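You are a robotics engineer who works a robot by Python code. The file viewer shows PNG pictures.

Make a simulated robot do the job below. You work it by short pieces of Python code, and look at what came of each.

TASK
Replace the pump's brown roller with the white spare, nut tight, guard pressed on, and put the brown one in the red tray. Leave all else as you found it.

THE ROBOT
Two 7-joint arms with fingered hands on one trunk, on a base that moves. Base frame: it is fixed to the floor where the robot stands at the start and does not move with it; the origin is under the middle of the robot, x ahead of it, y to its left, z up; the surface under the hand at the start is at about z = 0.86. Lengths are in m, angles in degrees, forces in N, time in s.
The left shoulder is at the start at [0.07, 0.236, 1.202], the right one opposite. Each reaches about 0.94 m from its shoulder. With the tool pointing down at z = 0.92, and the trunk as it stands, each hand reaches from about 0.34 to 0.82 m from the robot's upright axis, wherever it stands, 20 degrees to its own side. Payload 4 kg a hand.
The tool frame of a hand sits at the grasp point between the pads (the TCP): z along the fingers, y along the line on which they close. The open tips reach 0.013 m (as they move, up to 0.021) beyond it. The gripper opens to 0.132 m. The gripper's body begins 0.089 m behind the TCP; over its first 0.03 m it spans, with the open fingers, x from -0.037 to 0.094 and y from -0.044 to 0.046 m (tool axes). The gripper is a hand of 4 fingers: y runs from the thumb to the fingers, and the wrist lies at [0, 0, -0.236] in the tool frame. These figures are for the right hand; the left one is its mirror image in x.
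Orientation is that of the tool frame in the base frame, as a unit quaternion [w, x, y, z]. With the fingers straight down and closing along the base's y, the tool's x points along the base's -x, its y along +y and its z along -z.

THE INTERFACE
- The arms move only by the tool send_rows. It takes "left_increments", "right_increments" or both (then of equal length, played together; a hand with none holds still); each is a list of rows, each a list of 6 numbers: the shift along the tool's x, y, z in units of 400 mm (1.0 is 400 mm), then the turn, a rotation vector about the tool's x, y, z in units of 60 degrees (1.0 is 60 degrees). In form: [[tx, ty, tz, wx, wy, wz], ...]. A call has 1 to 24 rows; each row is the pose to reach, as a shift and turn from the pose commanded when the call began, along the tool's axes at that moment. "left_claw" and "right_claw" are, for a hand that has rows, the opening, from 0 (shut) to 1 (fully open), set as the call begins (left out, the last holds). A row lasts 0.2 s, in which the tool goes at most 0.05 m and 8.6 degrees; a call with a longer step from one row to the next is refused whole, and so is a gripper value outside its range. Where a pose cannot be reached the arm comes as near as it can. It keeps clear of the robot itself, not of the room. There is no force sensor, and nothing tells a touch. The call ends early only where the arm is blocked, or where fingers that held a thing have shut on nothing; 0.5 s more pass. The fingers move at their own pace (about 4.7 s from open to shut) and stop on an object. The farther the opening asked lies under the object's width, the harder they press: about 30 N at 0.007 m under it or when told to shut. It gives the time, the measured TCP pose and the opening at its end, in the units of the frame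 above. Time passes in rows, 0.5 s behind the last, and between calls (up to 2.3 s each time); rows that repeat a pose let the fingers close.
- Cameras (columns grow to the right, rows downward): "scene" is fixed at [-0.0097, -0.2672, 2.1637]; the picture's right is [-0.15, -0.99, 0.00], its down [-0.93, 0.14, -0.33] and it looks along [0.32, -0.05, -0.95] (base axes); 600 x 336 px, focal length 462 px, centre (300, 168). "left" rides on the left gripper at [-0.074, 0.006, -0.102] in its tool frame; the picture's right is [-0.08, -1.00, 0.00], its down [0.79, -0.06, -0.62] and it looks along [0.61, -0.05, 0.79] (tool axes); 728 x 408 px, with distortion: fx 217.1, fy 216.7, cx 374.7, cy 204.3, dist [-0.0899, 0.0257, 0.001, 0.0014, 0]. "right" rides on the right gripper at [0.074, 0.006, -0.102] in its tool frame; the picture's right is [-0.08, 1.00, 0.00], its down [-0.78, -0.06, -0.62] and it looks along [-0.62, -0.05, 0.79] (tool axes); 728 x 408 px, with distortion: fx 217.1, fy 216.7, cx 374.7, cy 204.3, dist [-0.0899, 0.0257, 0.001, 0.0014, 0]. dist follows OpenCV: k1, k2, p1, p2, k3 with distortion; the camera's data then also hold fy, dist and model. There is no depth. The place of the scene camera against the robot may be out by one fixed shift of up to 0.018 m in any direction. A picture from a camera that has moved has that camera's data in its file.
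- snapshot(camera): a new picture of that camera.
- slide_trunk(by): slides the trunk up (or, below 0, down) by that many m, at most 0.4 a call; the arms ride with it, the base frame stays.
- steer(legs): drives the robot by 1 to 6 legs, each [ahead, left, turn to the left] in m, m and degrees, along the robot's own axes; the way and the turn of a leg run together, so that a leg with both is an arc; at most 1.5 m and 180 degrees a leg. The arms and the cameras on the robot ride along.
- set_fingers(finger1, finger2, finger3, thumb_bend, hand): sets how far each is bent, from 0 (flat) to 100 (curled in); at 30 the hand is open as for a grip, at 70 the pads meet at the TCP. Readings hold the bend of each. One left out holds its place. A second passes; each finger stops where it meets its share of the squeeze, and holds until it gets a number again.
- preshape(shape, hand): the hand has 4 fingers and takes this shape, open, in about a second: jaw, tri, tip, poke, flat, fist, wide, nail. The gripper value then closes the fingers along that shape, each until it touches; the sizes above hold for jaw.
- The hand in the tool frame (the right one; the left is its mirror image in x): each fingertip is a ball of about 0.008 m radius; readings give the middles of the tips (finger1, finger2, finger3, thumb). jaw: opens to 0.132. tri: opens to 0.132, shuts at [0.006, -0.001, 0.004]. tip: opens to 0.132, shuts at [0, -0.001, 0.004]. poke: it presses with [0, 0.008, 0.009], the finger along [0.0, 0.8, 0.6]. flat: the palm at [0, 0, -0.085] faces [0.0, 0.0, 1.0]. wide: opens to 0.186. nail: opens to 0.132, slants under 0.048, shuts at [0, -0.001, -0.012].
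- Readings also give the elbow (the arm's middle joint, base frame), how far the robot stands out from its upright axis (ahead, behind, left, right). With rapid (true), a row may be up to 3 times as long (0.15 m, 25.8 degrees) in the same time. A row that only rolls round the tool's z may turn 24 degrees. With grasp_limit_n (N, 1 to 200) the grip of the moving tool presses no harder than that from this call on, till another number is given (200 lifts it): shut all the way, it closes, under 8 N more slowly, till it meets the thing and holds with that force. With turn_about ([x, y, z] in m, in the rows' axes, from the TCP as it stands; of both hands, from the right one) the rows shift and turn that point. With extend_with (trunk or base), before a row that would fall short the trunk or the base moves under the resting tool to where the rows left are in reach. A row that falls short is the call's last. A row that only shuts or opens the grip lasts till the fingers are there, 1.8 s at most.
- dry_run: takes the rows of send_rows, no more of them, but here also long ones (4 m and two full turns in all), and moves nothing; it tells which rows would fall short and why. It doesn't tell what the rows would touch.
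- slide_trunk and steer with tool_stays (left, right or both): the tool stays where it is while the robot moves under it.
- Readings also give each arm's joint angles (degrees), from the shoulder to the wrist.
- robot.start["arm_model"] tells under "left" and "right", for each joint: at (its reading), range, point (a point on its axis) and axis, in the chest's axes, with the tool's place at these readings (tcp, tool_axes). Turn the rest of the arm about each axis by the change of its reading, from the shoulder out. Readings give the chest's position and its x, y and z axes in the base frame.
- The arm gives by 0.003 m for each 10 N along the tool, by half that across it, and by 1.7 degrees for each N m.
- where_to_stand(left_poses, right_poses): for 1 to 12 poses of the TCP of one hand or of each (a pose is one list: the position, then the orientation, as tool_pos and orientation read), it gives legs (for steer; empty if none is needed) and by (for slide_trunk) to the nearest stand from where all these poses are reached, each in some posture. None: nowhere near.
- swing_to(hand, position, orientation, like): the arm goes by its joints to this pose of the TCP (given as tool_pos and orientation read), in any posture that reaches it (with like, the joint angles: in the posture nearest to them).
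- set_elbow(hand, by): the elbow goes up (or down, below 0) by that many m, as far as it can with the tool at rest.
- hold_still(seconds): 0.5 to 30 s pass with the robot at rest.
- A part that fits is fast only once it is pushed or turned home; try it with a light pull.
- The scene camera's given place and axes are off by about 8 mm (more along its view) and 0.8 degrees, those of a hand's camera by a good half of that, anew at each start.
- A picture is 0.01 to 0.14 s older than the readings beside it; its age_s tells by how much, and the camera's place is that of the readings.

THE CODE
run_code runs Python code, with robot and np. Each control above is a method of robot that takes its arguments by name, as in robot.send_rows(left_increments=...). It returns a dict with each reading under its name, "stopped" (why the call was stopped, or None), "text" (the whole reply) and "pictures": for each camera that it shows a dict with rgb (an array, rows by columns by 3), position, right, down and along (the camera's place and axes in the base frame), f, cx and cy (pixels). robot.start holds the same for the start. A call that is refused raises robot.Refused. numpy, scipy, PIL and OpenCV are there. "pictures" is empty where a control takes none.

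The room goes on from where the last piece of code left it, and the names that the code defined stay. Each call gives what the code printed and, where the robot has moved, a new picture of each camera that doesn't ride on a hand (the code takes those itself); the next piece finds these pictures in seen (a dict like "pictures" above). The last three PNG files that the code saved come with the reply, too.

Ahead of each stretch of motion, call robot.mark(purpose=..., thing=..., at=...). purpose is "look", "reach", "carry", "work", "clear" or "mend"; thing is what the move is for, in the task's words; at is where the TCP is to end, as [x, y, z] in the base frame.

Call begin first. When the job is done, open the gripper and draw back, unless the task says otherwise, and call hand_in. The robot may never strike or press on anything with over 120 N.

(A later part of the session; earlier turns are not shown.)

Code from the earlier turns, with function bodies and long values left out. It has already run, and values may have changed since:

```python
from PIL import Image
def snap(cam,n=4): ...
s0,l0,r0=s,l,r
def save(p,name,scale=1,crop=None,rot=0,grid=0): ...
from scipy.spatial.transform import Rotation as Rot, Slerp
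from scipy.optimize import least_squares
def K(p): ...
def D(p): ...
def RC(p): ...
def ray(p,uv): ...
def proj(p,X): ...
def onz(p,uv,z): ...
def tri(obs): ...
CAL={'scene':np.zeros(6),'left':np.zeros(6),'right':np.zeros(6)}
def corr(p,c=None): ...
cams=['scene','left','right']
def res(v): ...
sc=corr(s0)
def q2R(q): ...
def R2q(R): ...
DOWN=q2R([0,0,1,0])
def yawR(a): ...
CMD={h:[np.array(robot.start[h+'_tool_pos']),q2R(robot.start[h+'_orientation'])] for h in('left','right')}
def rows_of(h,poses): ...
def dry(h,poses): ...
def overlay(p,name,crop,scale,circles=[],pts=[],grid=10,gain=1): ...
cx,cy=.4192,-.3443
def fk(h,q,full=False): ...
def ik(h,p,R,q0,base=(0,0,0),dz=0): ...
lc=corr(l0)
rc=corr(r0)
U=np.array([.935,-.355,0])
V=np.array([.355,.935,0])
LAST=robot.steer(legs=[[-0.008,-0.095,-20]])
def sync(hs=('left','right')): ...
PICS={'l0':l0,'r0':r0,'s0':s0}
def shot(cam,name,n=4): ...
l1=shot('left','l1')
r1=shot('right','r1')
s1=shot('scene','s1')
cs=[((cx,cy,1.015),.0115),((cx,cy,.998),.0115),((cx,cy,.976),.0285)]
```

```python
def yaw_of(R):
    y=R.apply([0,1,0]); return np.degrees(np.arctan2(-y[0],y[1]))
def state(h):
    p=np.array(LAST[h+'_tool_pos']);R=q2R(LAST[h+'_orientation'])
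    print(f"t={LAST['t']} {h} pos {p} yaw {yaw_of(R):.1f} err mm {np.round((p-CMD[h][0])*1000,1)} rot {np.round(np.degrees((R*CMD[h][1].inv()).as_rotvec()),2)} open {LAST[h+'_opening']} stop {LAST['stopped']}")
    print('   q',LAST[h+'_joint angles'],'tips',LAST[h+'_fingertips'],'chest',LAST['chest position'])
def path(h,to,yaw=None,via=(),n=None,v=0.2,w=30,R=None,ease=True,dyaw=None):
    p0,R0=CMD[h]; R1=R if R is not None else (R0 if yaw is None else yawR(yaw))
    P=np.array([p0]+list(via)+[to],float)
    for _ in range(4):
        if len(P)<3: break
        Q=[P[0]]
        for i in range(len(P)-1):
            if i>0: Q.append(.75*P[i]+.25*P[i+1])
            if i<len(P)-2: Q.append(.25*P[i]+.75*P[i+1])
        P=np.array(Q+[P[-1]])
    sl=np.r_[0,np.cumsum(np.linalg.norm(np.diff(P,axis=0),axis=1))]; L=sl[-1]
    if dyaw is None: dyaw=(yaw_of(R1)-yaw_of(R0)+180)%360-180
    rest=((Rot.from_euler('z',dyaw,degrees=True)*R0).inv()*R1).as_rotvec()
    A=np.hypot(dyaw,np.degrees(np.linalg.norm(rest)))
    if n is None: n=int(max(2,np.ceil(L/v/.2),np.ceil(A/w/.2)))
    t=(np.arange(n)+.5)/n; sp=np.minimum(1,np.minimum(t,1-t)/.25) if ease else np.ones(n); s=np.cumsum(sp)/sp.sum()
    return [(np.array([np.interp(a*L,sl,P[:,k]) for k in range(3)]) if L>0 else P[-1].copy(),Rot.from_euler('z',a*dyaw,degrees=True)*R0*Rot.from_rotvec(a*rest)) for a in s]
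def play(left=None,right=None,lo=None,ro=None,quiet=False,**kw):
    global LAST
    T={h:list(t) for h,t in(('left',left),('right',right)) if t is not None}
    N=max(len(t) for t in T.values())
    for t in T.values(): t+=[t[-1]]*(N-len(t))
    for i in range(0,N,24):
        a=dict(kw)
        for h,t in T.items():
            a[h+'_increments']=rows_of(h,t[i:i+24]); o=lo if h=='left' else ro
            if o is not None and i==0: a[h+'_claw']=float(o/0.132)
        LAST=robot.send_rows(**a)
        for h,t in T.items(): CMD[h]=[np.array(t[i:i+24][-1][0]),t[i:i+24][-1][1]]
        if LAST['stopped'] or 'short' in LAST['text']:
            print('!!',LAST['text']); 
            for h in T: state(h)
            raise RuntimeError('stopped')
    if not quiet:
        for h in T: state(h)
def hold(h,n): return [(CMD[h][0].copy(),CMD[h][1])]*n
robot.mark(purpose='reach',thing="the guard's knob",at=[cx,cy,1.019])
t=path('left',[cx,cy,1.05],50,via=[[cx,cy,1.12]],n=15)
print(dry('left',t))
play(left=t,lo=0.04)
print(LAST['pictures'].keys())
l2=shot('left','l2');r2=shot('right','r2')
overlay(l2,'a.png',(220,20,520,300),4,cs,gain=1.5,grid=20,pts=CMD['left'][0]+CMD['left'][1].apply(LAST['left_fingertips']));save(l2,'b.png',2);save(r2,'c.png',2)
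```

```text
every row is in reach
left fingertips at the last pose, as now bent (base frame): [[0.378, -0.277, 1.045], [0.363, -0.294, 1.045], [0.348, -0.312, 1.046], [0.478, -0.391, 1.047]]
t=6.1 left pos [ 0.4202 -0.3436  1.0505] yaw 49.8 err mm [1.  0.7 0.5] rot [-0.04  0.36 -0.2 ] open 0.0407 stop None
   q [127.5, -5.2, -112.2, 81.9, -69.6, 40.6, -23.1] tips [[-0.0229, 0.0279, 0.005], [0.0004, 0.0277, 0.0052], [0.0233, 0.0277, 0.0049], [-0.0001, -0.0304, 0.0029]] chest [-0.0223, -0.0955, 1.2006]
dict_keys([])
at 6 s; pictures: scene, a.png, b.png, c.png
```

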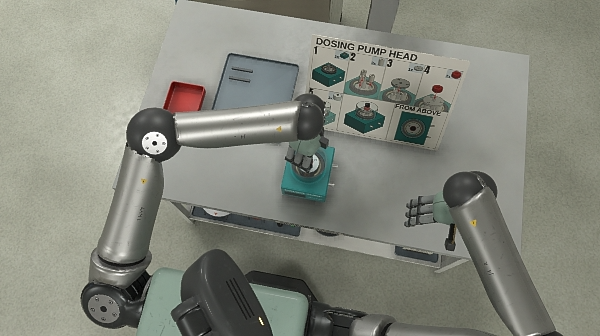

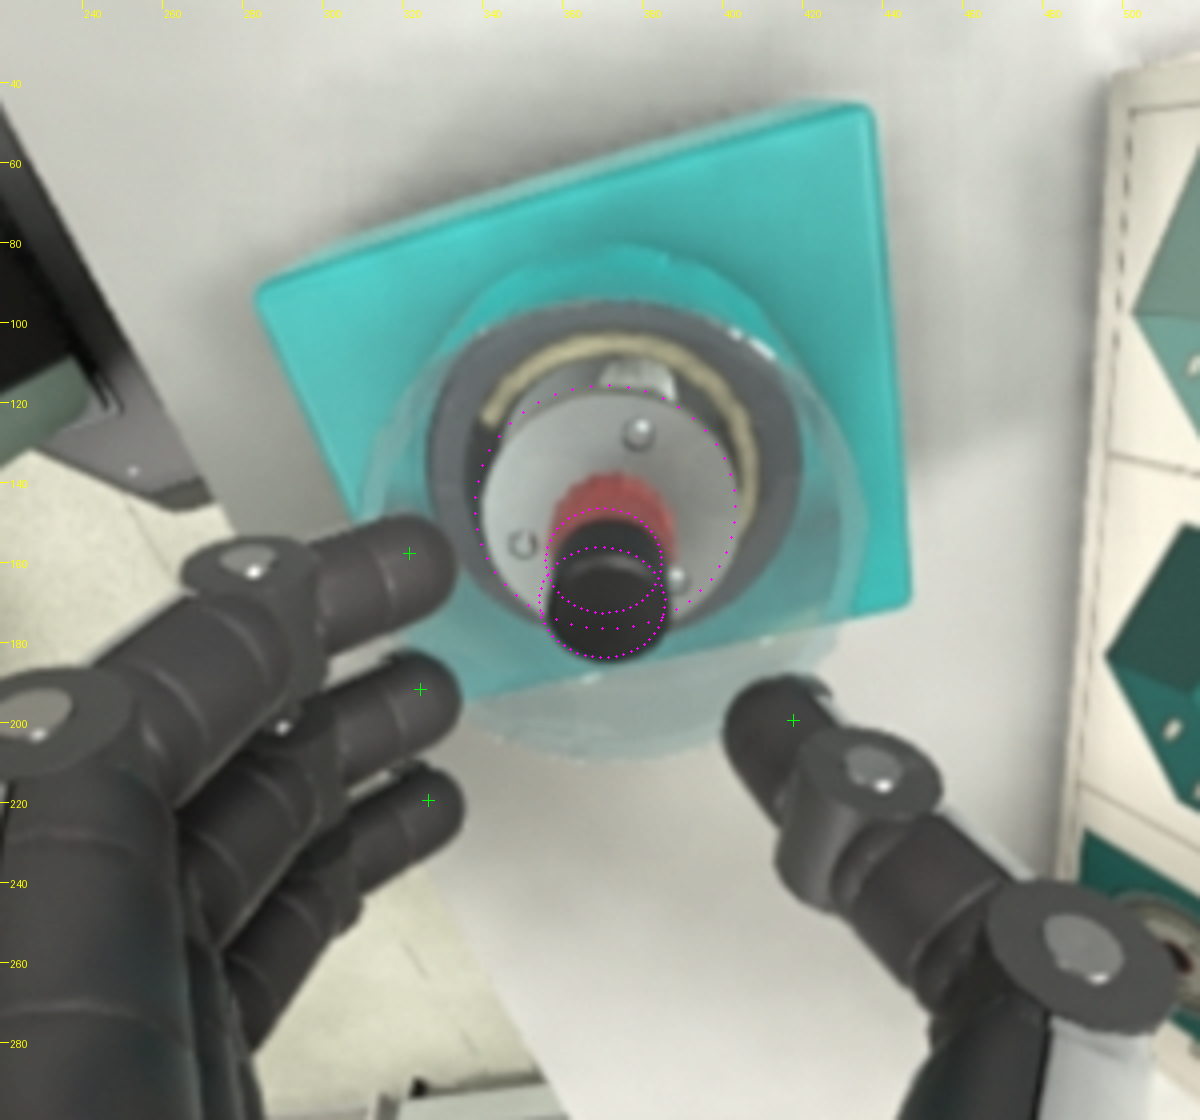

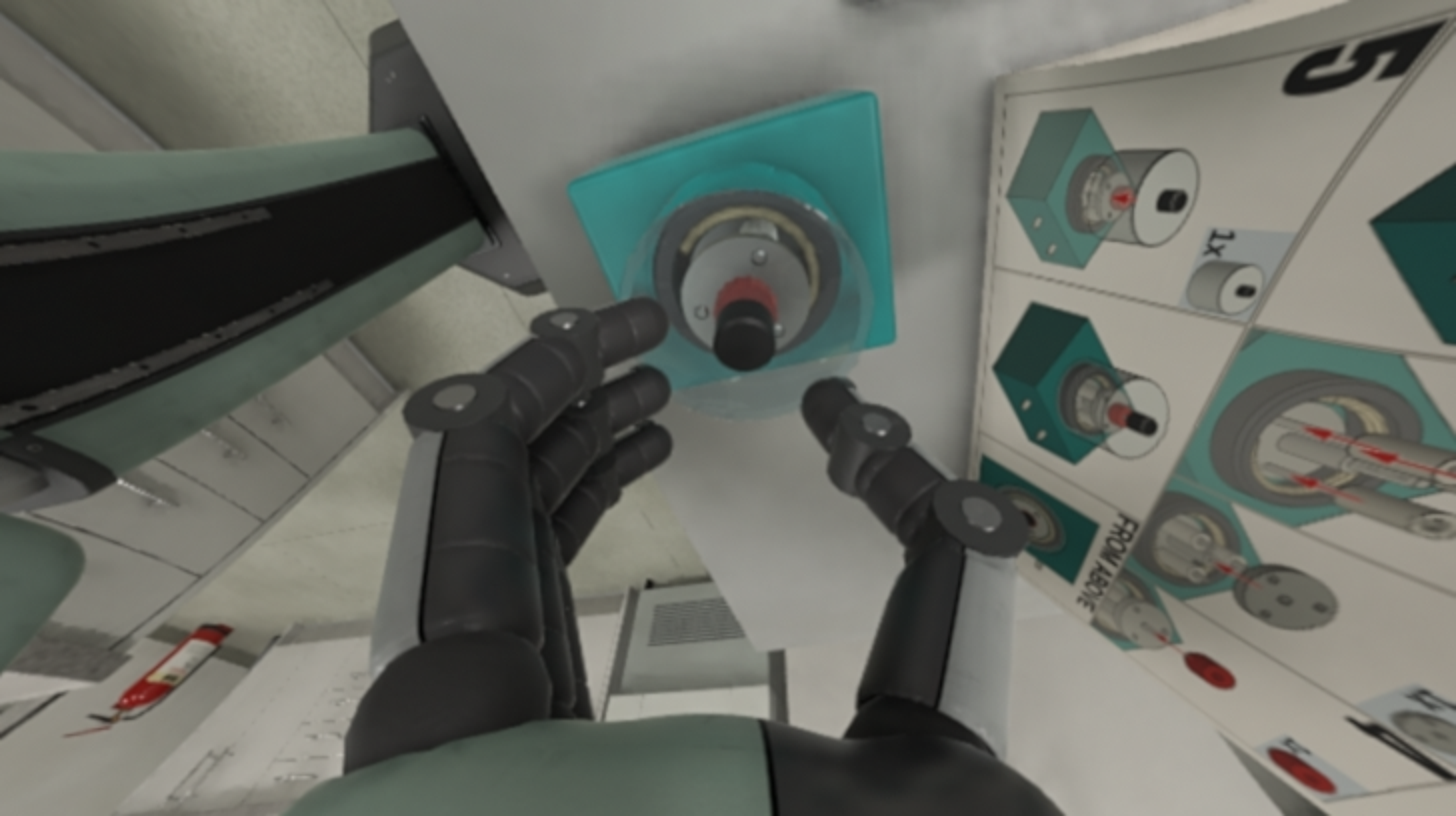

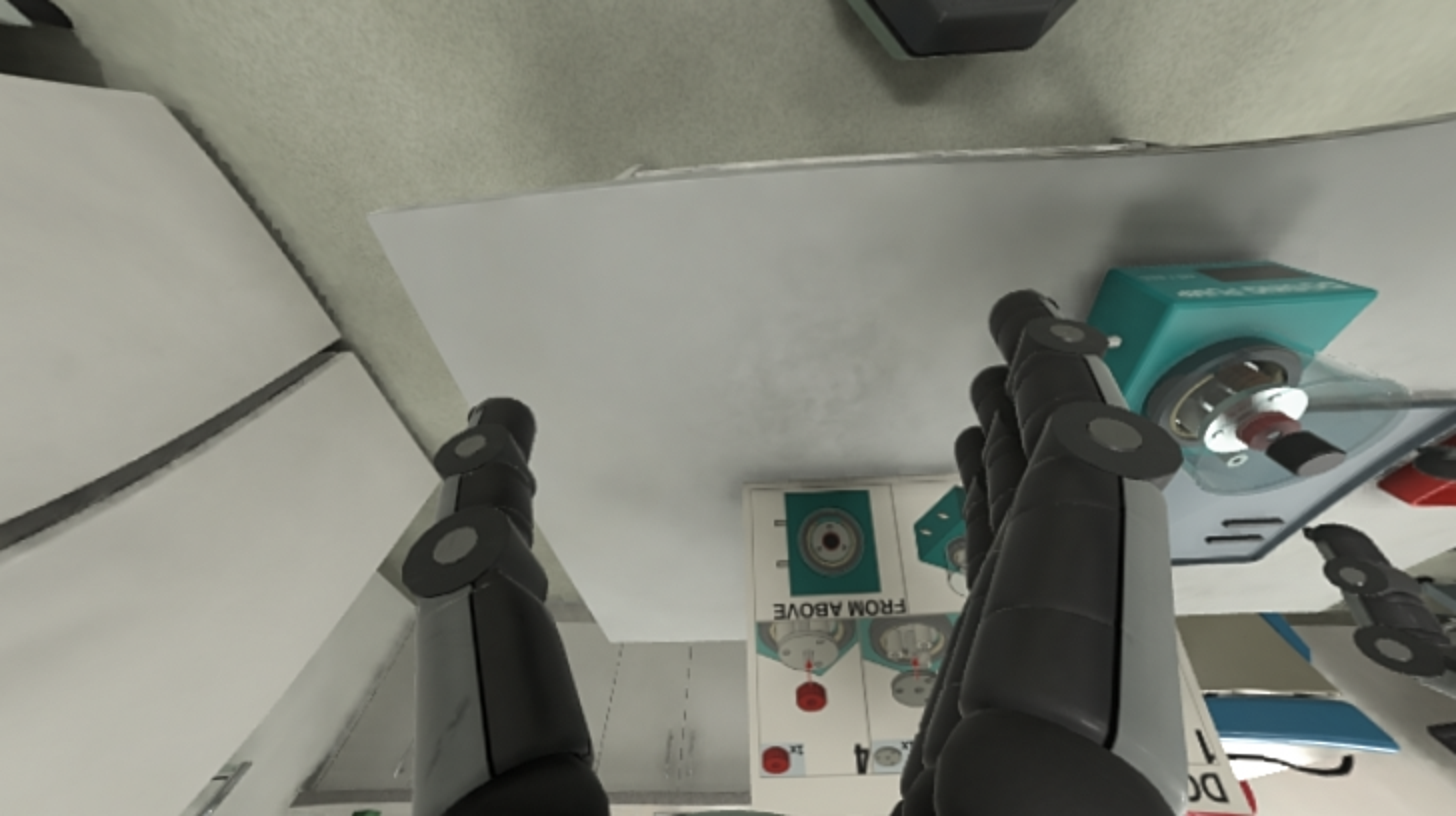

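```python
from scipy.ndimage import map_coordinates, gaussian_filter1d
def circ(c,r,a): return np.array(c)+r*np.c_[np.cos(a),np.sin(a),0*a]
def edges(p,c,r,angs,rng=3,pc=None,minc=6,pol=0):
    pc=pc or corr(p); a=np.radians(np.array(angs,float)); uv=proj(pc,circ(c,r,a)); t=proj(pc,circ(c,r,a+1e-3))-uv
    n=np.c_[t[:,1],-t[:,0]]; n/=np.linalg.norm(n,axis=1)[:,None]
    n*=np.sign(np.sum(n*(uv-proj(pc,c)),1))[:,None]
    s=np.arange(-rng-1,rng+1.01,.1); out=[]
    im=p['rgb'].astype(float)
    if '_sp' not in p:
        from scipy.ndimage import spline_filter
        p['_sp']=[spline_filter(im[:,:,k]) for k in range(3)]
    for ai,u,nn in zip(a,uv,n):
        xy=u+s[:,None]*nn
        pr=np.array([map_coordinates(p['_sp'][k],[xy[:,1],xy[:,0]],order=3,prefilter=False) for k in range(3)])
        g3=gaussian_filter1d(pr,4,axis=1,order=1)*10; g=np.linalg.norm(g3,axis=0)/1.73
        if pol: g=g*(np.sign(g3.sum(0))==pol)
        i=10+np.argmax(g[10:-10])
        if i in(10,len(s)-11) or g[i]<minc: continue
        out.append((ai,xy[i],nn))
    return out
def pcam(p,C=None,d=None):
    c=(CAL[p['cam']] if C is None else C)+(p.get('d',np.zeros(6)) if d is None else d); return corr(p,c)
def show(p,name,crop,scale,circles=[],E=[],pts=[],gain=1,grid=10):
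    from PIL import ImageDraw
    old=CAL[p['cam']]; CAL[p['cam']]=old+p.get('d',0)
    overlay(p,name,crop,scale,circles,pts,grid,gain); CAL[p['cam']]=old
    im=Image.open(name);d=ImageDraw.Draw(im)
    for e in E:
        x,y=(e[1]-crop[:2]+.5)*scale; d.ellipse([x-2,y-2,x+2,y+2],fill=(255,255,0))
    im.save(name)
def az(p,c=None):
    d=np.array(p['position'])[:2]-np.array(c if c is not None else [cx,cy])[:2]; return np.degrees(np.arctan2(d[1],d[0]))
for n in PICS: PICS[n]['name']=n
# model parameters
M=dict(cx=cx,cy=cy,kx=cx,ky=cy,kz=1.015,kb=.998,kr=.0115,pz=.976,pr=.0285,hr=.019,ha=np.radians(173))
CIRC={'knobtop':lambda m:((m['kx'],m['ky'],m['kz']),m['kr']),'knobbot':lambda m:((m['kx'],m['ky'],m['kb']),m['kr']),'plate':lambda m:((m['cx'],m['cy'],m['pz']),m['pr'])}
EO=[]
for p in(r0,l0,l1,r1,l2):
    a=az(p)
    EO.append((p,'knobtop',edges(p,*CIRC['knobtop'](M),a+np.arange(110,251,10),pol=1)))
    EO.append((p,'knobbot',edges(p,*CIRC['knobbot'](M),a+np.arange(-70,71,10),pol=1,rng=4)))
    aa=np.r_[np.arange(85,125,6),-np.arange(85,125,6)] if p['cam']=='left' else np.arange(-120,121,10)
    if p is not l0: EO.append((p,'plate',edges(p,*CIRC['plate'](M),a+aa,pol=-1)))
def hole(k): return lambda m:np.array([m['cx']+m['hr']*np.cos(m['ha']+k*2*np.pi/3),m['cy']+m['hr']*np.sin(m['ha']+k*2*np.pi/3),m['pz']])
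def free(n): return lambda m:np.array([m[n+'x'],m[n+'y'],m[n+'z']])
PO=[(r0,hole(0),(458.3,151.5),.5),(r0,hole(1),(430.8,171.5),.5),(l1,hole(1),(429,92.7),.6),(l1,hole(2),(401.5,89.3),.6),(l2,hole(0),(350.2,155.5),.6),(l2,hole(2),(379,128),.6),(r1,hole(0),(637.3,197.8),.6),(r1,hole(1),(608.8,216.2),.6),(s1,hole(0),(306.3,169),.5),(s1,lambda m:np.array([m['kx'],m['ky'],m['kz']]),(307.8,157.3),.4)]
M.update(spx=.5929,spy=-.2522,spz=.8929)
PO+=[(r0,free('sp'),(473.7,225),.6),(l0,free('sp'),(528.4,36.4),.4),(r1,free('sp'),(618.5,229.4),.4),(s0,free('sp'),(268.1,122.5),.4)]
def bundle(fix=(),verbose=True):
    keys=[k for k in M if k not in fix]; ps=list({id(o[0]):o[0] for o in EO+PO}.values()); hp=[p for p in ps if p['cam']!='scene']
    def un(v):
        m=dict(M); m.update(zip(keys,v[:len(keys)])); v=v[len(keys):]
        C={c:v[6*i:6*i+6] for i,c in enumerate(cams)}; d={id(p):v[18+6*i:24+6*i] for i,p in enumerate(hp)}
        return m,C,d
    def f(v,rep=False):
        m,C,d=un(v); pc={id(p):pcam(p,C[p['cam']],d.get(id(p),np.zeros(6))) for p in ps}; o=[]
        for p,k,E in EO:
            if not E: continue
            e=np.sum((proj(pc[id(p)],circ(*CIRC[k](m),np.array([e[0] for e in E])))-np.array([e[1] for e in E]))*np.array([e[2] for e in E]),1)
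            if rep: print(p['name'],k,len(e),round(np.median(e),2),round(np.std(e),2),end=' | ')
            e=e/.6; o+=list(np.sign(e)*np.sqrt(np.log1p(e*e)))
        for p,fn,uv,sg in PO:
            e=proj(pc[id(p)],fn(m))[0]-uv; o+=list(e/sg)
            if rep and np.abs(e).max()>1.5*sg: print('pt',p['name'],uv,e)
        o+=list(C['scene']/np.r_[[.012]*3,[.014]*3])+list(C['left']/np.r_[[.003]*3,[.007]*3])+list(C['right']/np.r_[[.003]*3,[.007]*3])
        for x in d.values(): o+=list(x/np.r_[[.0005]*3,[.0025]*3])
        o+=[(m['kx']-m['cx'])/.0005,(m['ky']-m['cy'])/.0005]
        return np.array(o)
    v0=np.r_[[M[k] for k in keys],np.concatenate([CAL[c] for c in cams]),np.concatenate([p.get('d',np.zeros(6)) for p in hp])]
    s=least_squares(f,v0,x_scale=.002,max_nfev=30); m,C,d=un(s.x); M.update(m); CAL.update(C)
    for p in hp: p['d']=d[id(p)]
    sd=np.sqrt(np.diag(np.linalg.pinv(s.jac.T@s.jac)))
    if verbose: f(s.x,True)
    print('\ncost',s.cost,{k:(round(float(M[k]),4),round(float(e),4)) for k,e in zip(keys,sd)})
    for c in cams: print(c,CAL[c][:3],np.degrees(CAL[c][3:]))
bundle()
def allE(p): return [e for q,k,E in EO if q is p for e in E]
show(l2,'a.png',(320,100,420,200),10,[f(M) for f in CIRC.values()],allE(l2),gain=1.5)
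show(r0,'b.png',(410,130,490,210),10,[f(M) for f in CIRC.values()],allE(r0))
```

```text
r0 knobtop 14 -0.09 0.19 | r0 knobbot 13 -0.22 1.11 | r0 plate 25 0.09 0.18 | l0 knobtop 15 0.15 0.12 | l0 knobbot 15 0.23 0.13 | l1 knobtop 15 -0.01 0.14 | l1 knobbot 14 -0.74 1.18 | l1 plate 14 -0.4 1.13 | r1 knobtop 14 -0.2 0.47 | r1 knobbot 15 -0.16 0.61 | r1 plate 22 0.02 0.82 | l2 knobtop 15 0.15 0.23 | l2 knobbot 15 0.14 1.62 | l2 plate 12 0.06 0.11 | 
cost 49.51036871547761 {'cx': (0.4208, 0.001), 'cy': (-0.3454, 0.0011), 'kx': (0.4207, 0.001), 'ky': (-0.3453, 0.0011), 'kz': (1.0141, 0.0025), 'kb': (0.9968, 0.0024), 'kr': (0.0115, 0.0002), 'pz': (0.9732, 0.0025), 'pr': (0.0291, 0.0002), 'hr': (0.021, 0.0003), 'ha': (2.7766, 0.012), 'spx': (0.5957, 0.0013), 'spy': (-0.253, 0.0014), 'spz': (0.8897, 0.003)}
scene [-0.0043 -0.005   0.0003] [ 0.2154 -0.2097  0.1741]
left [ 0.0041 -0.0015 -0.0058] [ 0.0546  0.3237 -0.2964]
right [ 0.0028 -0.0038  0.0017] [ 0.2311 -0.2174 -0.076 ]
at 6 s; pictures: a.png, b.png
```

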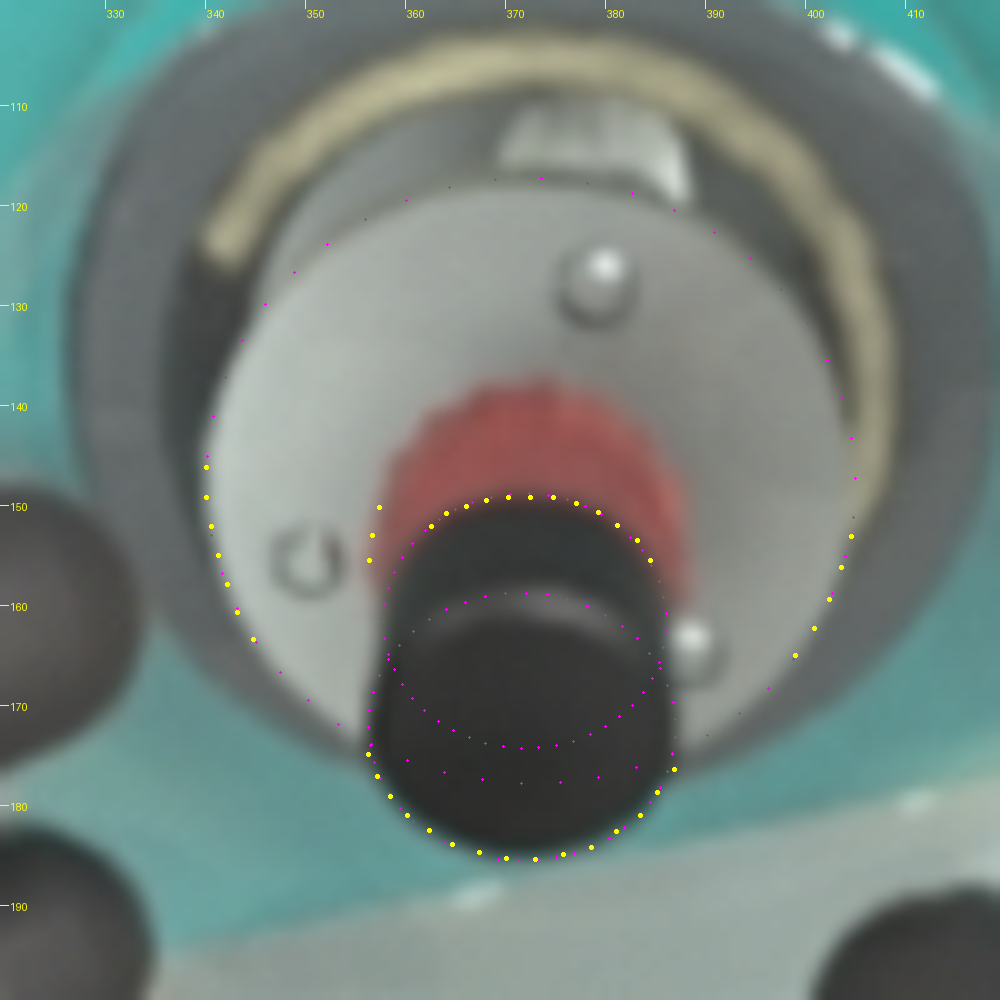

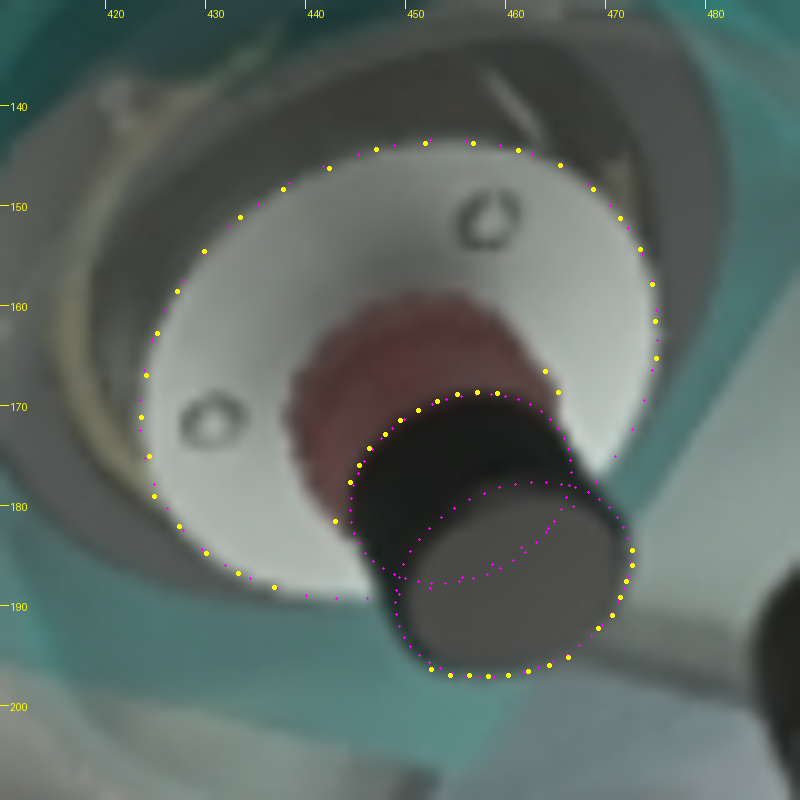

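```python
l0['read']=r0['read']={k:v for k,v in robot.start.items() if k not in('pictures','text')}
def mount(h):
    ps=[p for p in PICS.values() if p['cam']==h]; T=[];Rs=[]
    for p in ps:
        R=q2R(p['read'][h+'_orientation']); T.append(R.inv().apply(p['position']-np.array(p['read'][h+'_tool_pos']))); Rs.append((R.inv()*Rot.from_matrix(RC(p))).as_quat())
    q={k:ps[0][k] for k in('f','fy','cx','cy','dist','cam')}; q['position']=np.mean(T,0); q['right'],q['down'],q['along']=Rot.from_quat(Rs).mean().as_matrix().T
    return q
MT={h:mount(h) for h in('left','right')}
def sph(pc,c,r,a):
    o=pc['position'];d=np.array(c)-o;L=np.linalg.norm(d);d/=L; e1=pc['right']-d*(pc['right']@d);e1/=np.linalg.norm(e1);e2=np.cross(d,e1)
    return proj(pc,np.array(c)+r/np.sqrt(1-(r/L)**2)*(np.outer(np.cos(a),e1)+np.outer(np.sin(a),e2)))
def search(p,uv,n,a,rng=3,pol=0,minc=4):
    from scipy.ndimage import spline_filter
    if '_sp' not in p: p['_sp']=[spline_filter(p['rgb'][:,:,k].astype(float)) for k in range(3)]
    s=np.arange(-rng-1,rng+1.01,.1); out=[]
    for ai,u,nn in zip(a,uv,n):
        xy=u+s[:,None]*nn
        pr=np.array([map_coordinates(p['_sp'][k],[xy[:,1],xy[:,0]],order=3,prefilter=False) for k in range(3)])
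        g3=gaussian_filter1d(pr,4,axis=1,order=1)*10; g=np.linalg.norm(g3,axis=0)/1.73
        if pol: g=g*(np.sign(g3.sum(0))==pol)
        i=10+np.argmax(g[10:-10])
        if i in(10,len(s)-11) or g[i]<minc: continue
        out.append((ai,xy[i],nn))
    return out
FO=[]
def addtips(p,angs,rng=4):
    h=p['cam']; tp=np.array(p['read'][h+'_fingertips']); sx=1 if h=='right' else -1; pc=corr(MT[h]); allE_=[]
    for k,an in enumerate(angs):
        if an is None: continue
        same=np.abs(tp[:3,1]-tp[k,1])<.002
        c=np.r_[sx*.023*(1-k),tp[:3][same,1:].mean(0)]; a=np.radians(np.array(an,float)); uv=sph(pc,c,.008,a); n=uv-proj(pc,c); n/=np.linalg.norm(n,axis=1)[:,None]
        E=search(p,uv,n,a,rng,1); FO.append((h,c,E)); allE_+=E
    return allE_
E1=addtips(l2,[range(-80,61,10),range(-50,61,10),range(-50,61,10)],5)
E2=addtips(l1,[range(-80,21,10),range(-70,11,10),range(-60,11,10)],5)
E3=addtips(r1,[range(150,261,10),range(170,251,10),range(170,241,10)],5)
show(l2,'a.png',(280,130,440,250),7,[],E1,gain=1.5);show(l1,'b.png',(200,130,300,250),7,[],E2,gain=1.5);show(r1,'c.png',(450,130,550,250),7,[],E3)
M['fr']=.008
def bundle(fix=(),verbose=True,prior=None):
    keys=[k for k in M if k not in fix]; ps=list({id(o[0]):o[0] for o in EO+PO}.values()); hp=[p for p in ps if p['cam']!='scene']; M0=dict(M)
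    def un(v):
        m=dict(M); m.update(zip(keys,v[:len(keys)])); v=v[len(keys):]
        C={c:v[6*i:6*i+6] for i,c in enumerate(cams)}; d={id(p):v[18+6*i:24+6*i] for i,p in enumerate(hp)}
        return m,C,d
    A=lambda E,i:np.array([e[i] for e in E])
    def f(v,rep=False):
        m,C,d=un(v); pc={id(p):pcam(p,C[p['cam']],d.get(id(p),np.zeros(6))) for p in ps}; o=[]
        for p,k,E in EO:
            if not E: continue
            e=np.sum((proj(pc[id(p)],circ(*CIRC[k](m),A(E,0)))-A(E,1))*A(E,2),1)
            if rep: print(p['name'],k,len(e),round(np.median(e),2),round(np.std(e),2),end=' | ')
            e=e/.6; o+=list(np.sign(e)*np.sqrt(np.log1p(e*e)))
        mt={h:corr(MT[h],C[h]) for h in MT}
        for h,c,E in FO:
            if not E: continue
            e=np.sum((sph(mt[h],c,m['fr'],A(E,0))-A(E,1))*A(E,2),1)
            if rep: print(h,'tip',len(e),round(np.median(e),2),round(np.std(e),2),end=' | ')
            e=e/1.; o+=list(np.sign(e)*np.sqrt(np.log1p(e*e)))
        for p,fn,uv,sg in PO:
            e=proj(pc[id(p)],fn(m))[0]-uv; o+=list(e/sg)
            if rep and np.abs(e).max()>1.5*sg: print('pt',p['name'],uv,e)
        o+=list(C['scene']/np.r_[[.012]*3,[.014]*3])+list(C['left']/np.r_[[.004]*3,[.007]*3])+list(C['right']/np.r_[[.004]*3,[.007]*3])
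        for x in d.values(): o+=list(x/np.r_[[.0005]*3,[.0025]*3])
        o+=[(m['kx']-m['cx'])/.0005,(m['ky']-m['cy'])/.0005]+[(m[k]-M0[k])/.1 for k in keys]
        return np.array(o)
    v0=np.r_[[M[k] for k in keys],np.concatenate([CAL[c] for c in cams]),np.concatenate([p.get('d',np.zeros(6)) for p in hp])]
    s=least_squares(f,v0,x_scale=.002,max_nfev=25); m,C,d=un(s.x); M.update(m); CAL.update(C)
    for p in hp: p['d']=d[id(p)]
    sd=np.sqrt(np.diag(np.linalg.pinv(s.jac.T@s.jac)))
    if verbose: f(s.x,True)
    print('\ncost',s.cost,{k:(round(float(M[k]),4),round(float(e),4)) for k,e in zip(keys,sd)})
    for c in cams: print(c,CAL[c][:3],np.degrees(CAL[c][3:]))
bundle()
```

```text
r0 knobtop 14 -0.06 0.19 | r0 knobbot 13 -0.17 1.11 | r0 plate 25 0.11 0.17 | l0 knobtop 15 0.15 0.12 | l0 knobbot 15 0.24 0.13 | l1 knobtop 15 0.0 0.13 | l1 knobbot 14 -0.71 1.18 | l1 plate 14 -0.4 1.15 | r1 knobtop 14 -0.21 0.47 | r1 knobbot 15 -0.14 0.62 | r1 plate 22 0.03 0.81 | l2 knobtop 15 0.09 0.24 | l2 knobbot 15 0.1 1.6 | l2 plate 12 0.01 0.11 | left tip 15 0.1 0.12 | left tip 12 -0.02 0.11 | left tip 12 0.1 0.09 | left tip 11 -0.19 0.06 | left tip 9 0.04 0.09 | left tip 8 0.01 0.14 | right tip 12 -0.1 0.18 | right tip 9 0.05 0.13 | right tip 8 0.07 0.16 | 
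cost 49.01782568543081 {'cx': (0.421, 0.0006), 'cy': (-0.3455, 0.0006), 'kx': (0.4209, 0.0006), 'ky': (-0.3455, 0.0006), 'kz': (1.0131, 0.0009), 'kb': (0.9959, 0.0008), 'kr': (0.0116, 0.0001), 'pz': (0.9723, 0.0009), 'pr': (0.0292, 0.0001), 'hr': (0.021, 0.0002), 'ha': (2.7757, 0.0117), 'spx': (0.5962, 0.0011), 'spy': (-0.2531, 0.001), 'spz': (0.8886, 0.0017), 'fr': (0.0076, 0.0003)}
scene [-0.0041 -0.0045 -0.0003] [ 0.2294 -0.2151  0.2133]
left [ 0.0048 -0.0016 -0.0063] [ 0.0967  0.195  -0.3676]
right [ 0.0026 -0.0047  0.0023] [ 0.2449 -0.2412  0.0126]
at 6 s; pictures: a.png, b.png, c.png
```

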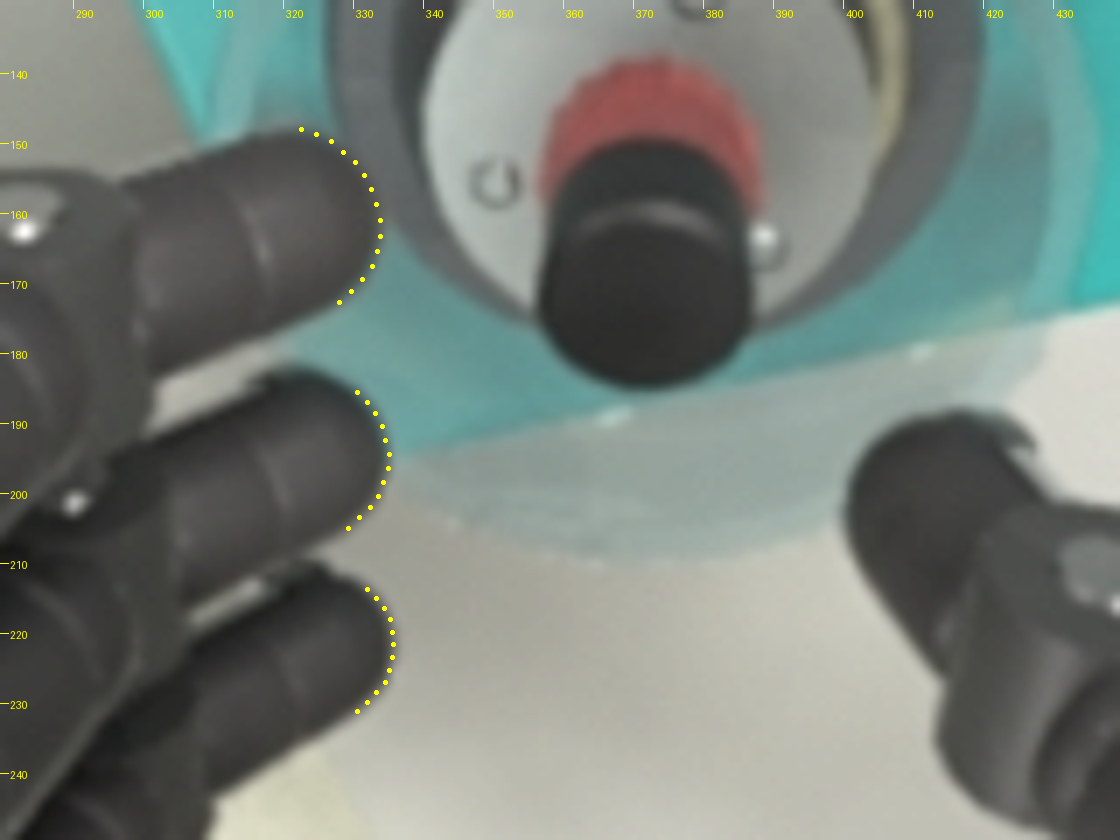

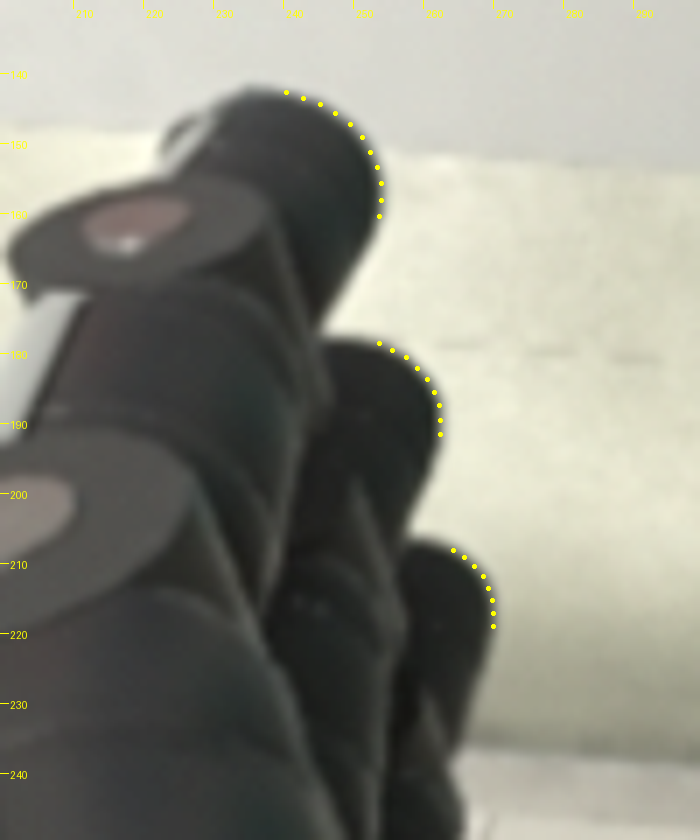

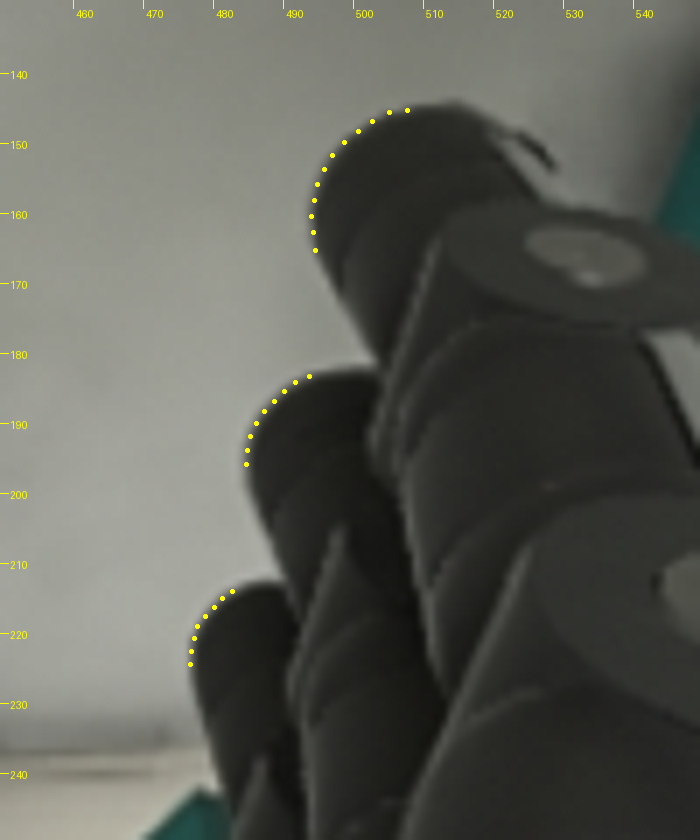

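```python
def toolpose(p):
    pc=pcam(p); mt=corr(MT[p['cam']]); R=RC(pc)@RC(mt).T
    return pc['position']-R@mt['position'],Rot.from_matrix(R)
def offs(p):
    a,R=toolpose(p); return np.round((a-p['cmd'][0])*1000,1),np.round(np.degrees((R*p['cmd'][1].inv()).as_rotvec()),2)
print(offs(l1),offs(l2))
a,R=toolpose(l2); CMD['left']=[a,R]
cx,cy=M['cx'],M['cy']
robot.mark(purpose='reach',thing="the guard's knob",at=[cx,cy,1.0108])
play(left=path('left',[cx,cy,1.0108],50,n=4))
play(left=hold('left',5),lo=0.0,grasp_limit_n=30)
l3=shot('left','l3');r3=shot('right','r3')
show(l3,'a.png',(250,90,500,290),5,[f(M) for f in CIRC.values()],gain=1.5);show(r3,'b.png',(560,140,728,300),6,[f(M) for f in CIRC.values()])
```

```text
(array([ 0.4, -0.2, -0.5]), array([-0.02,  0.07,  0.03])) (array([0.3, 1.1, 1.4]), array([-0.01,  0.25, -0.27]))
t=7.3 left pos [ 0.4211 -0.3449  1.0098] yaw 50.2 err mm [ 0.1  0.6 -1. ] rot [-0.1  -0.05  0.16] open 0.041 stop None
   q [123.3, -5.3, -112.9, 83.5, -67.6, 35.5, -20.6] tips [[-0.0229, 0.0279, 0.005], [0.0004, 0.0277, 0.0052], [0.0233, 0.0277, 0.0049], [-0.0001, -0.0304, 0.0029]] chest [-0.0222, -0.0956, 1.2006]
t=10.3 left pos [ 0.4239 -0.346   1.0105] yaw 50.3 err mm [ 2.9 -0.5 -0.3] rot [ 0.15 -0.06  0.31] open 0.0104 stop None
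   q [123.3, -5.5, -113.1, 83.0, -67.6, 35.8, -20.8] tips [[-0.0226, -0.0089, -0.0016], [0.0, 0.02, 0.0049], [0.0226, -0.0083, -0.0018], [0.0, -0.0145, 0.0023]] chest [-0.0219, -0.0967, 1.2022]
at 10 s; pictures: scene, a.png, b.png
```

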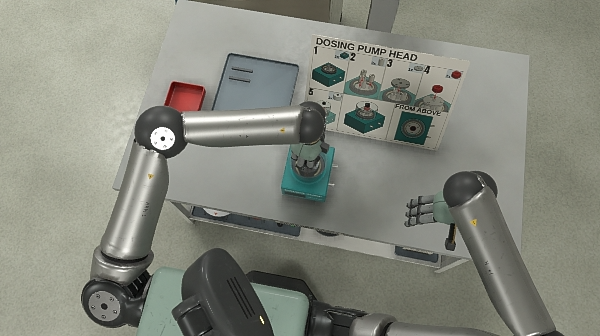

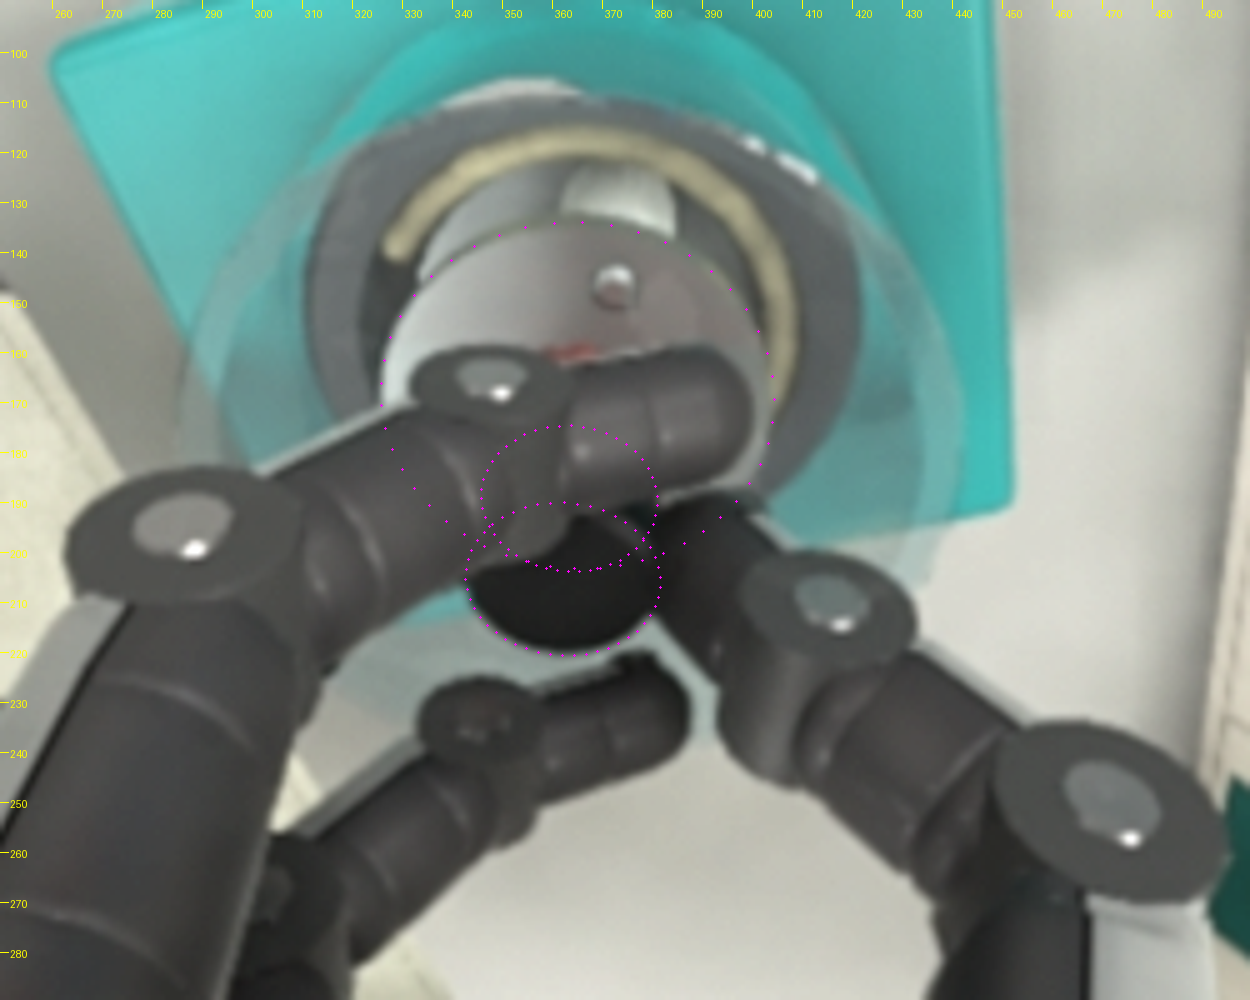

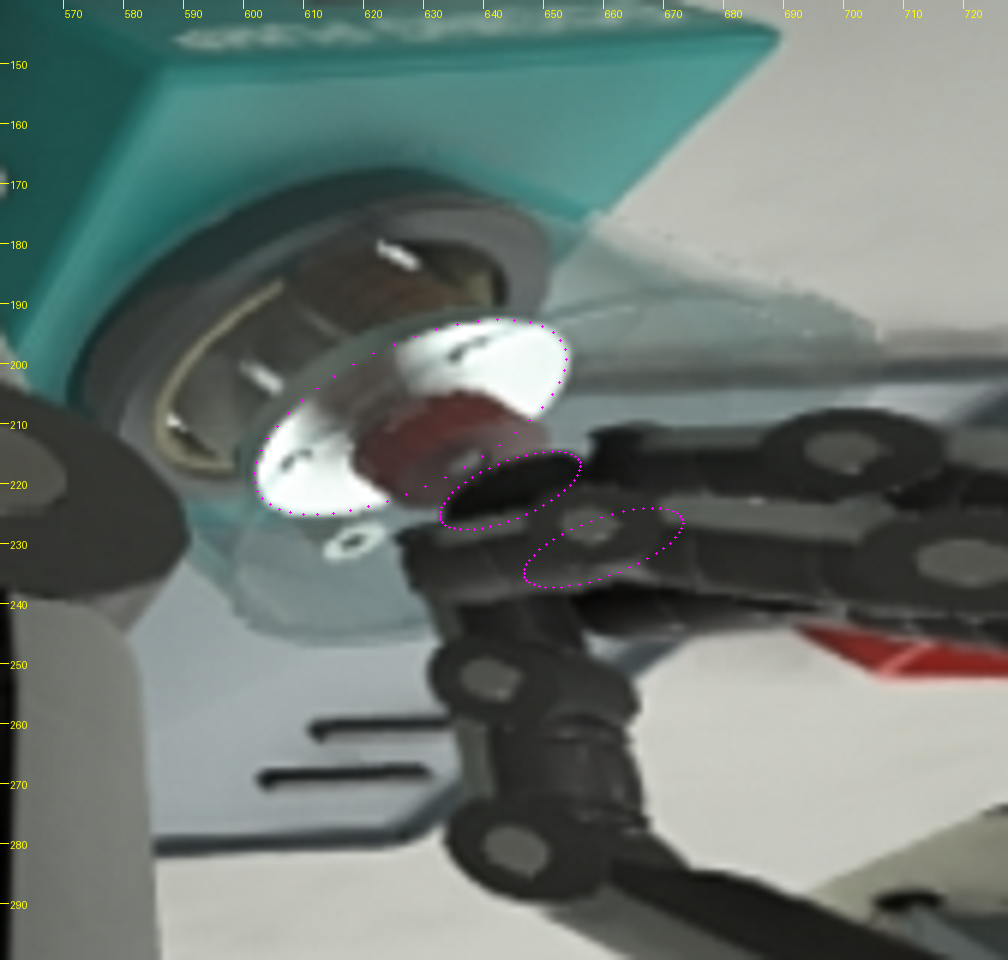

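```python
G=np.array([cx+.0023,cy-.0013,1.0108])
robot.mark(purpose='work',thing="the guard",at=list(G+[0,0,.012]))
play(left=path('left',G+[0,0,.012],via=[G],n=5))
l4=shot('left','l4');r4=shot('right','r4')
show(l4,'a.png',(250,90,500,290),5,[f(M) for f in CIRC.values()],gain=1.5);show(r4,'b.png',(540,120,728,300),6,[f(M) for f in CIRC.values()])
```

```text
t=11.6 left pos [ 0.4226 -0.3448  1.0218] yaw 50.2 err mm [-0.7  2.  -1. ] rot [ 0.26 -0.01  0.16] open 0.006 stop None
   q [124.3, -5.7, -113.0, 82.0, -68.4, 37.3, -21.9] tips [[-0.0222, -0.0096, -0.0024], [0.0004, 0.0235, 0.0074], [0.0226, -0.0103, -0.0024], [0.0, -0.0109, 0.0003]] chest [-0.0219, -0.0947, 1.2026]
at 12 s; pictures: scene, a.png, b.png
```

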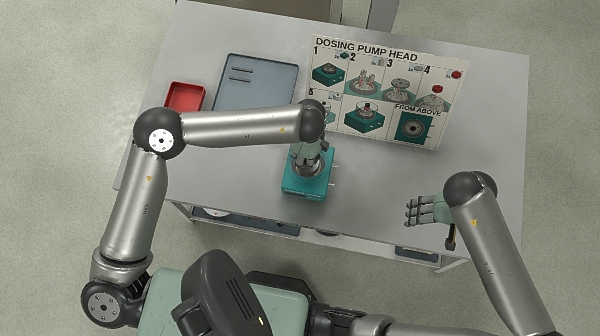

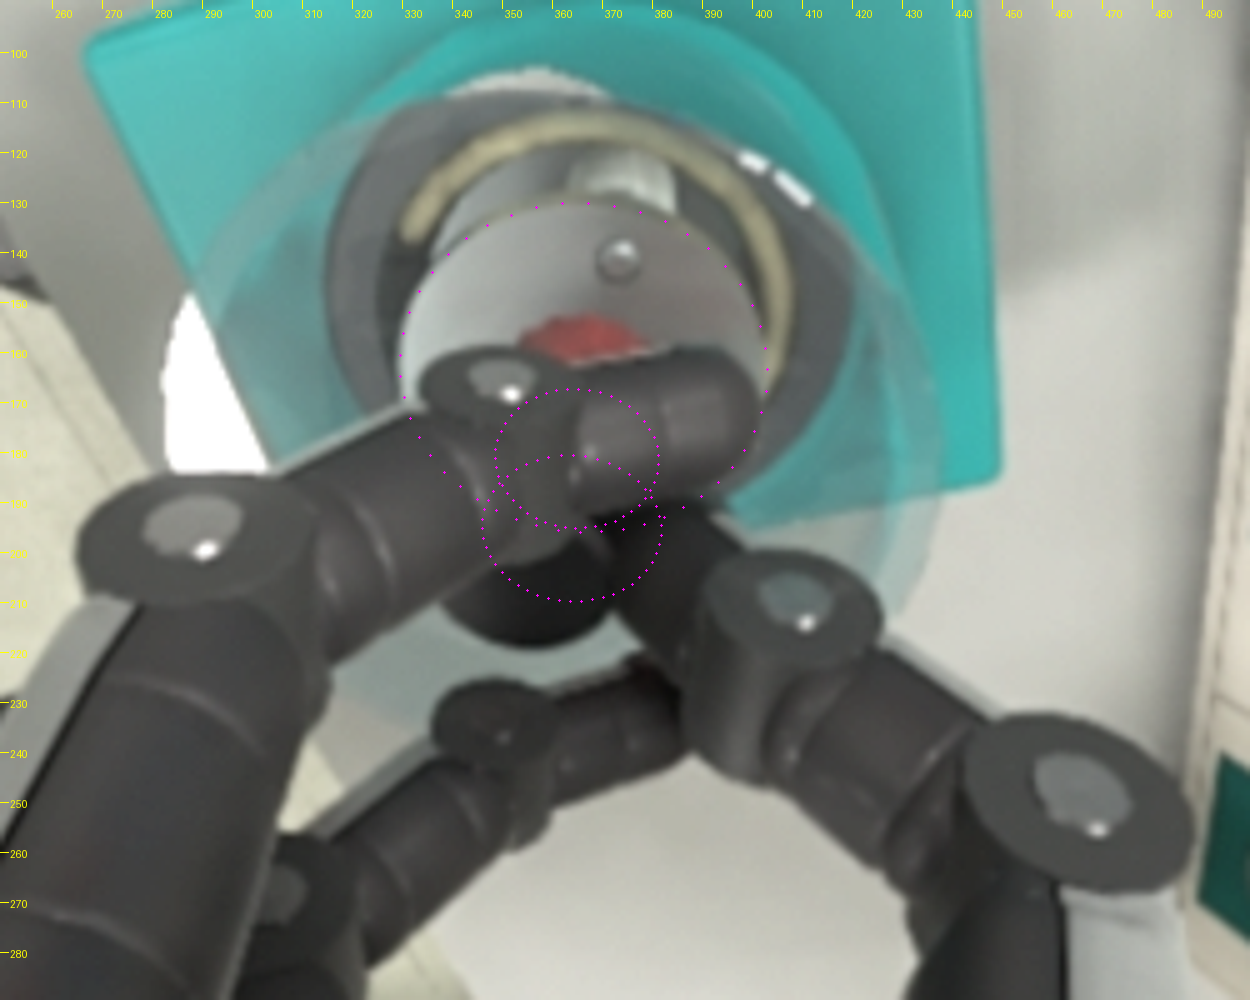

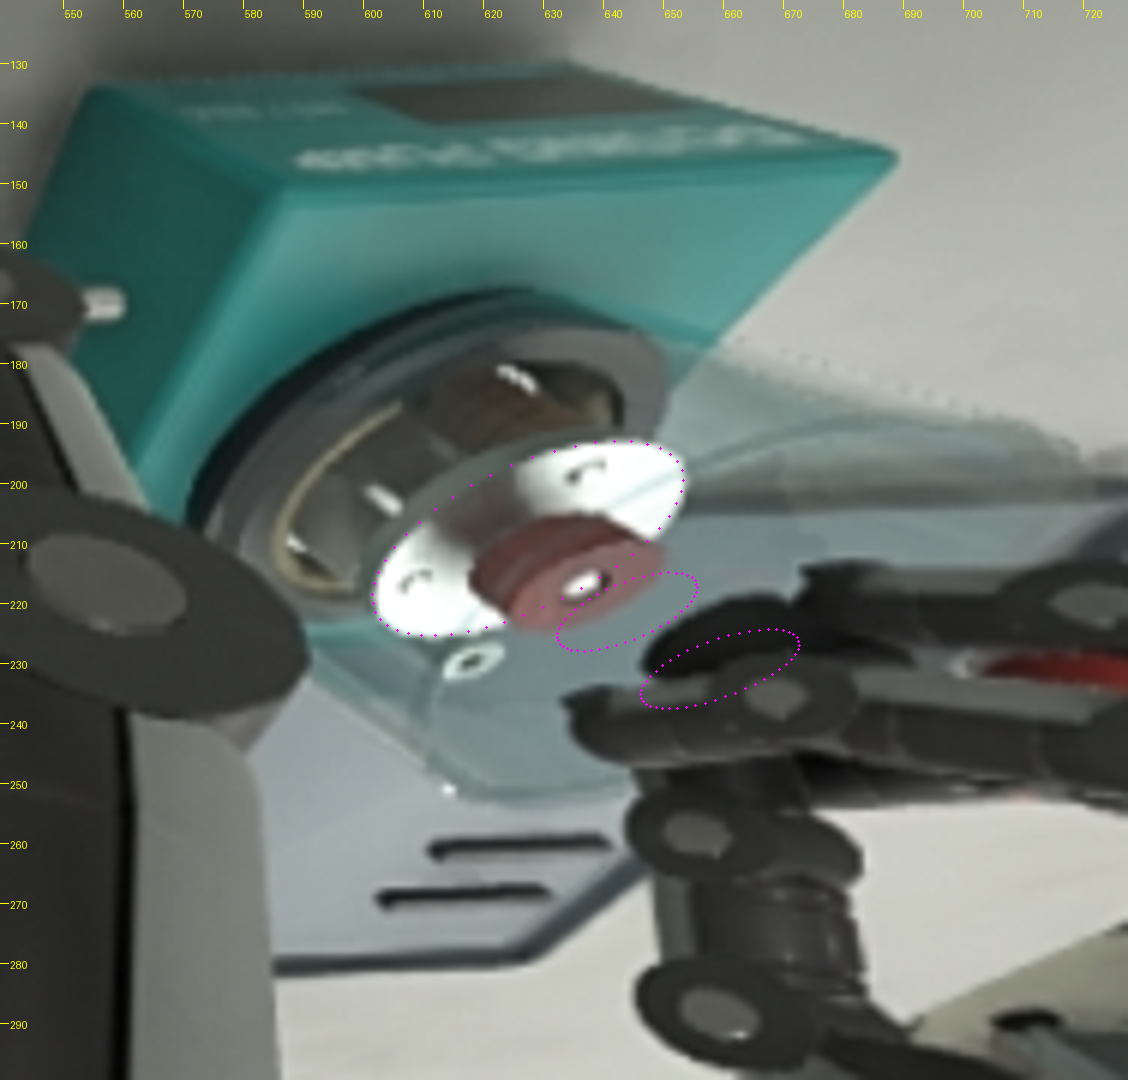

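```python
robot.mark(purpose='carry',thing="the guard",at=[0.484,-0.077,0.94])
play(left=path('left',G+[-.001,.001,.085],n=8),grasp_limit_n=15)
l5=shot('left','l5');r5=shot('right','r5')
show(l5,'a.png',(200,40,540,300),4,[],gain=1.5);show(r5,'b.png',(500,100,728,340),5,[])
```

```text
t=13.7 left pos [ 0.4232 -0.3444  1.0959] yaw 50.2 err mm [0.9 1.4 0.1] rot [ 0.05 -0.1   0.16] open 0.0031 stop None
   q [134.0, -7.0, -115.2, 78.7, -68.5, 48.4, -24.5] tips [[-0.0229, -0.0065, 0.0005], [-0.0003, 0.0209, 0.0079], [0.0226, -0.0065, 0.0005], [0.0005, -0.0146, 0.0036]] chest [-0.0216, -0.0947, 1.2024]
at 14 s; pictures: scene, a.png, b.png
```

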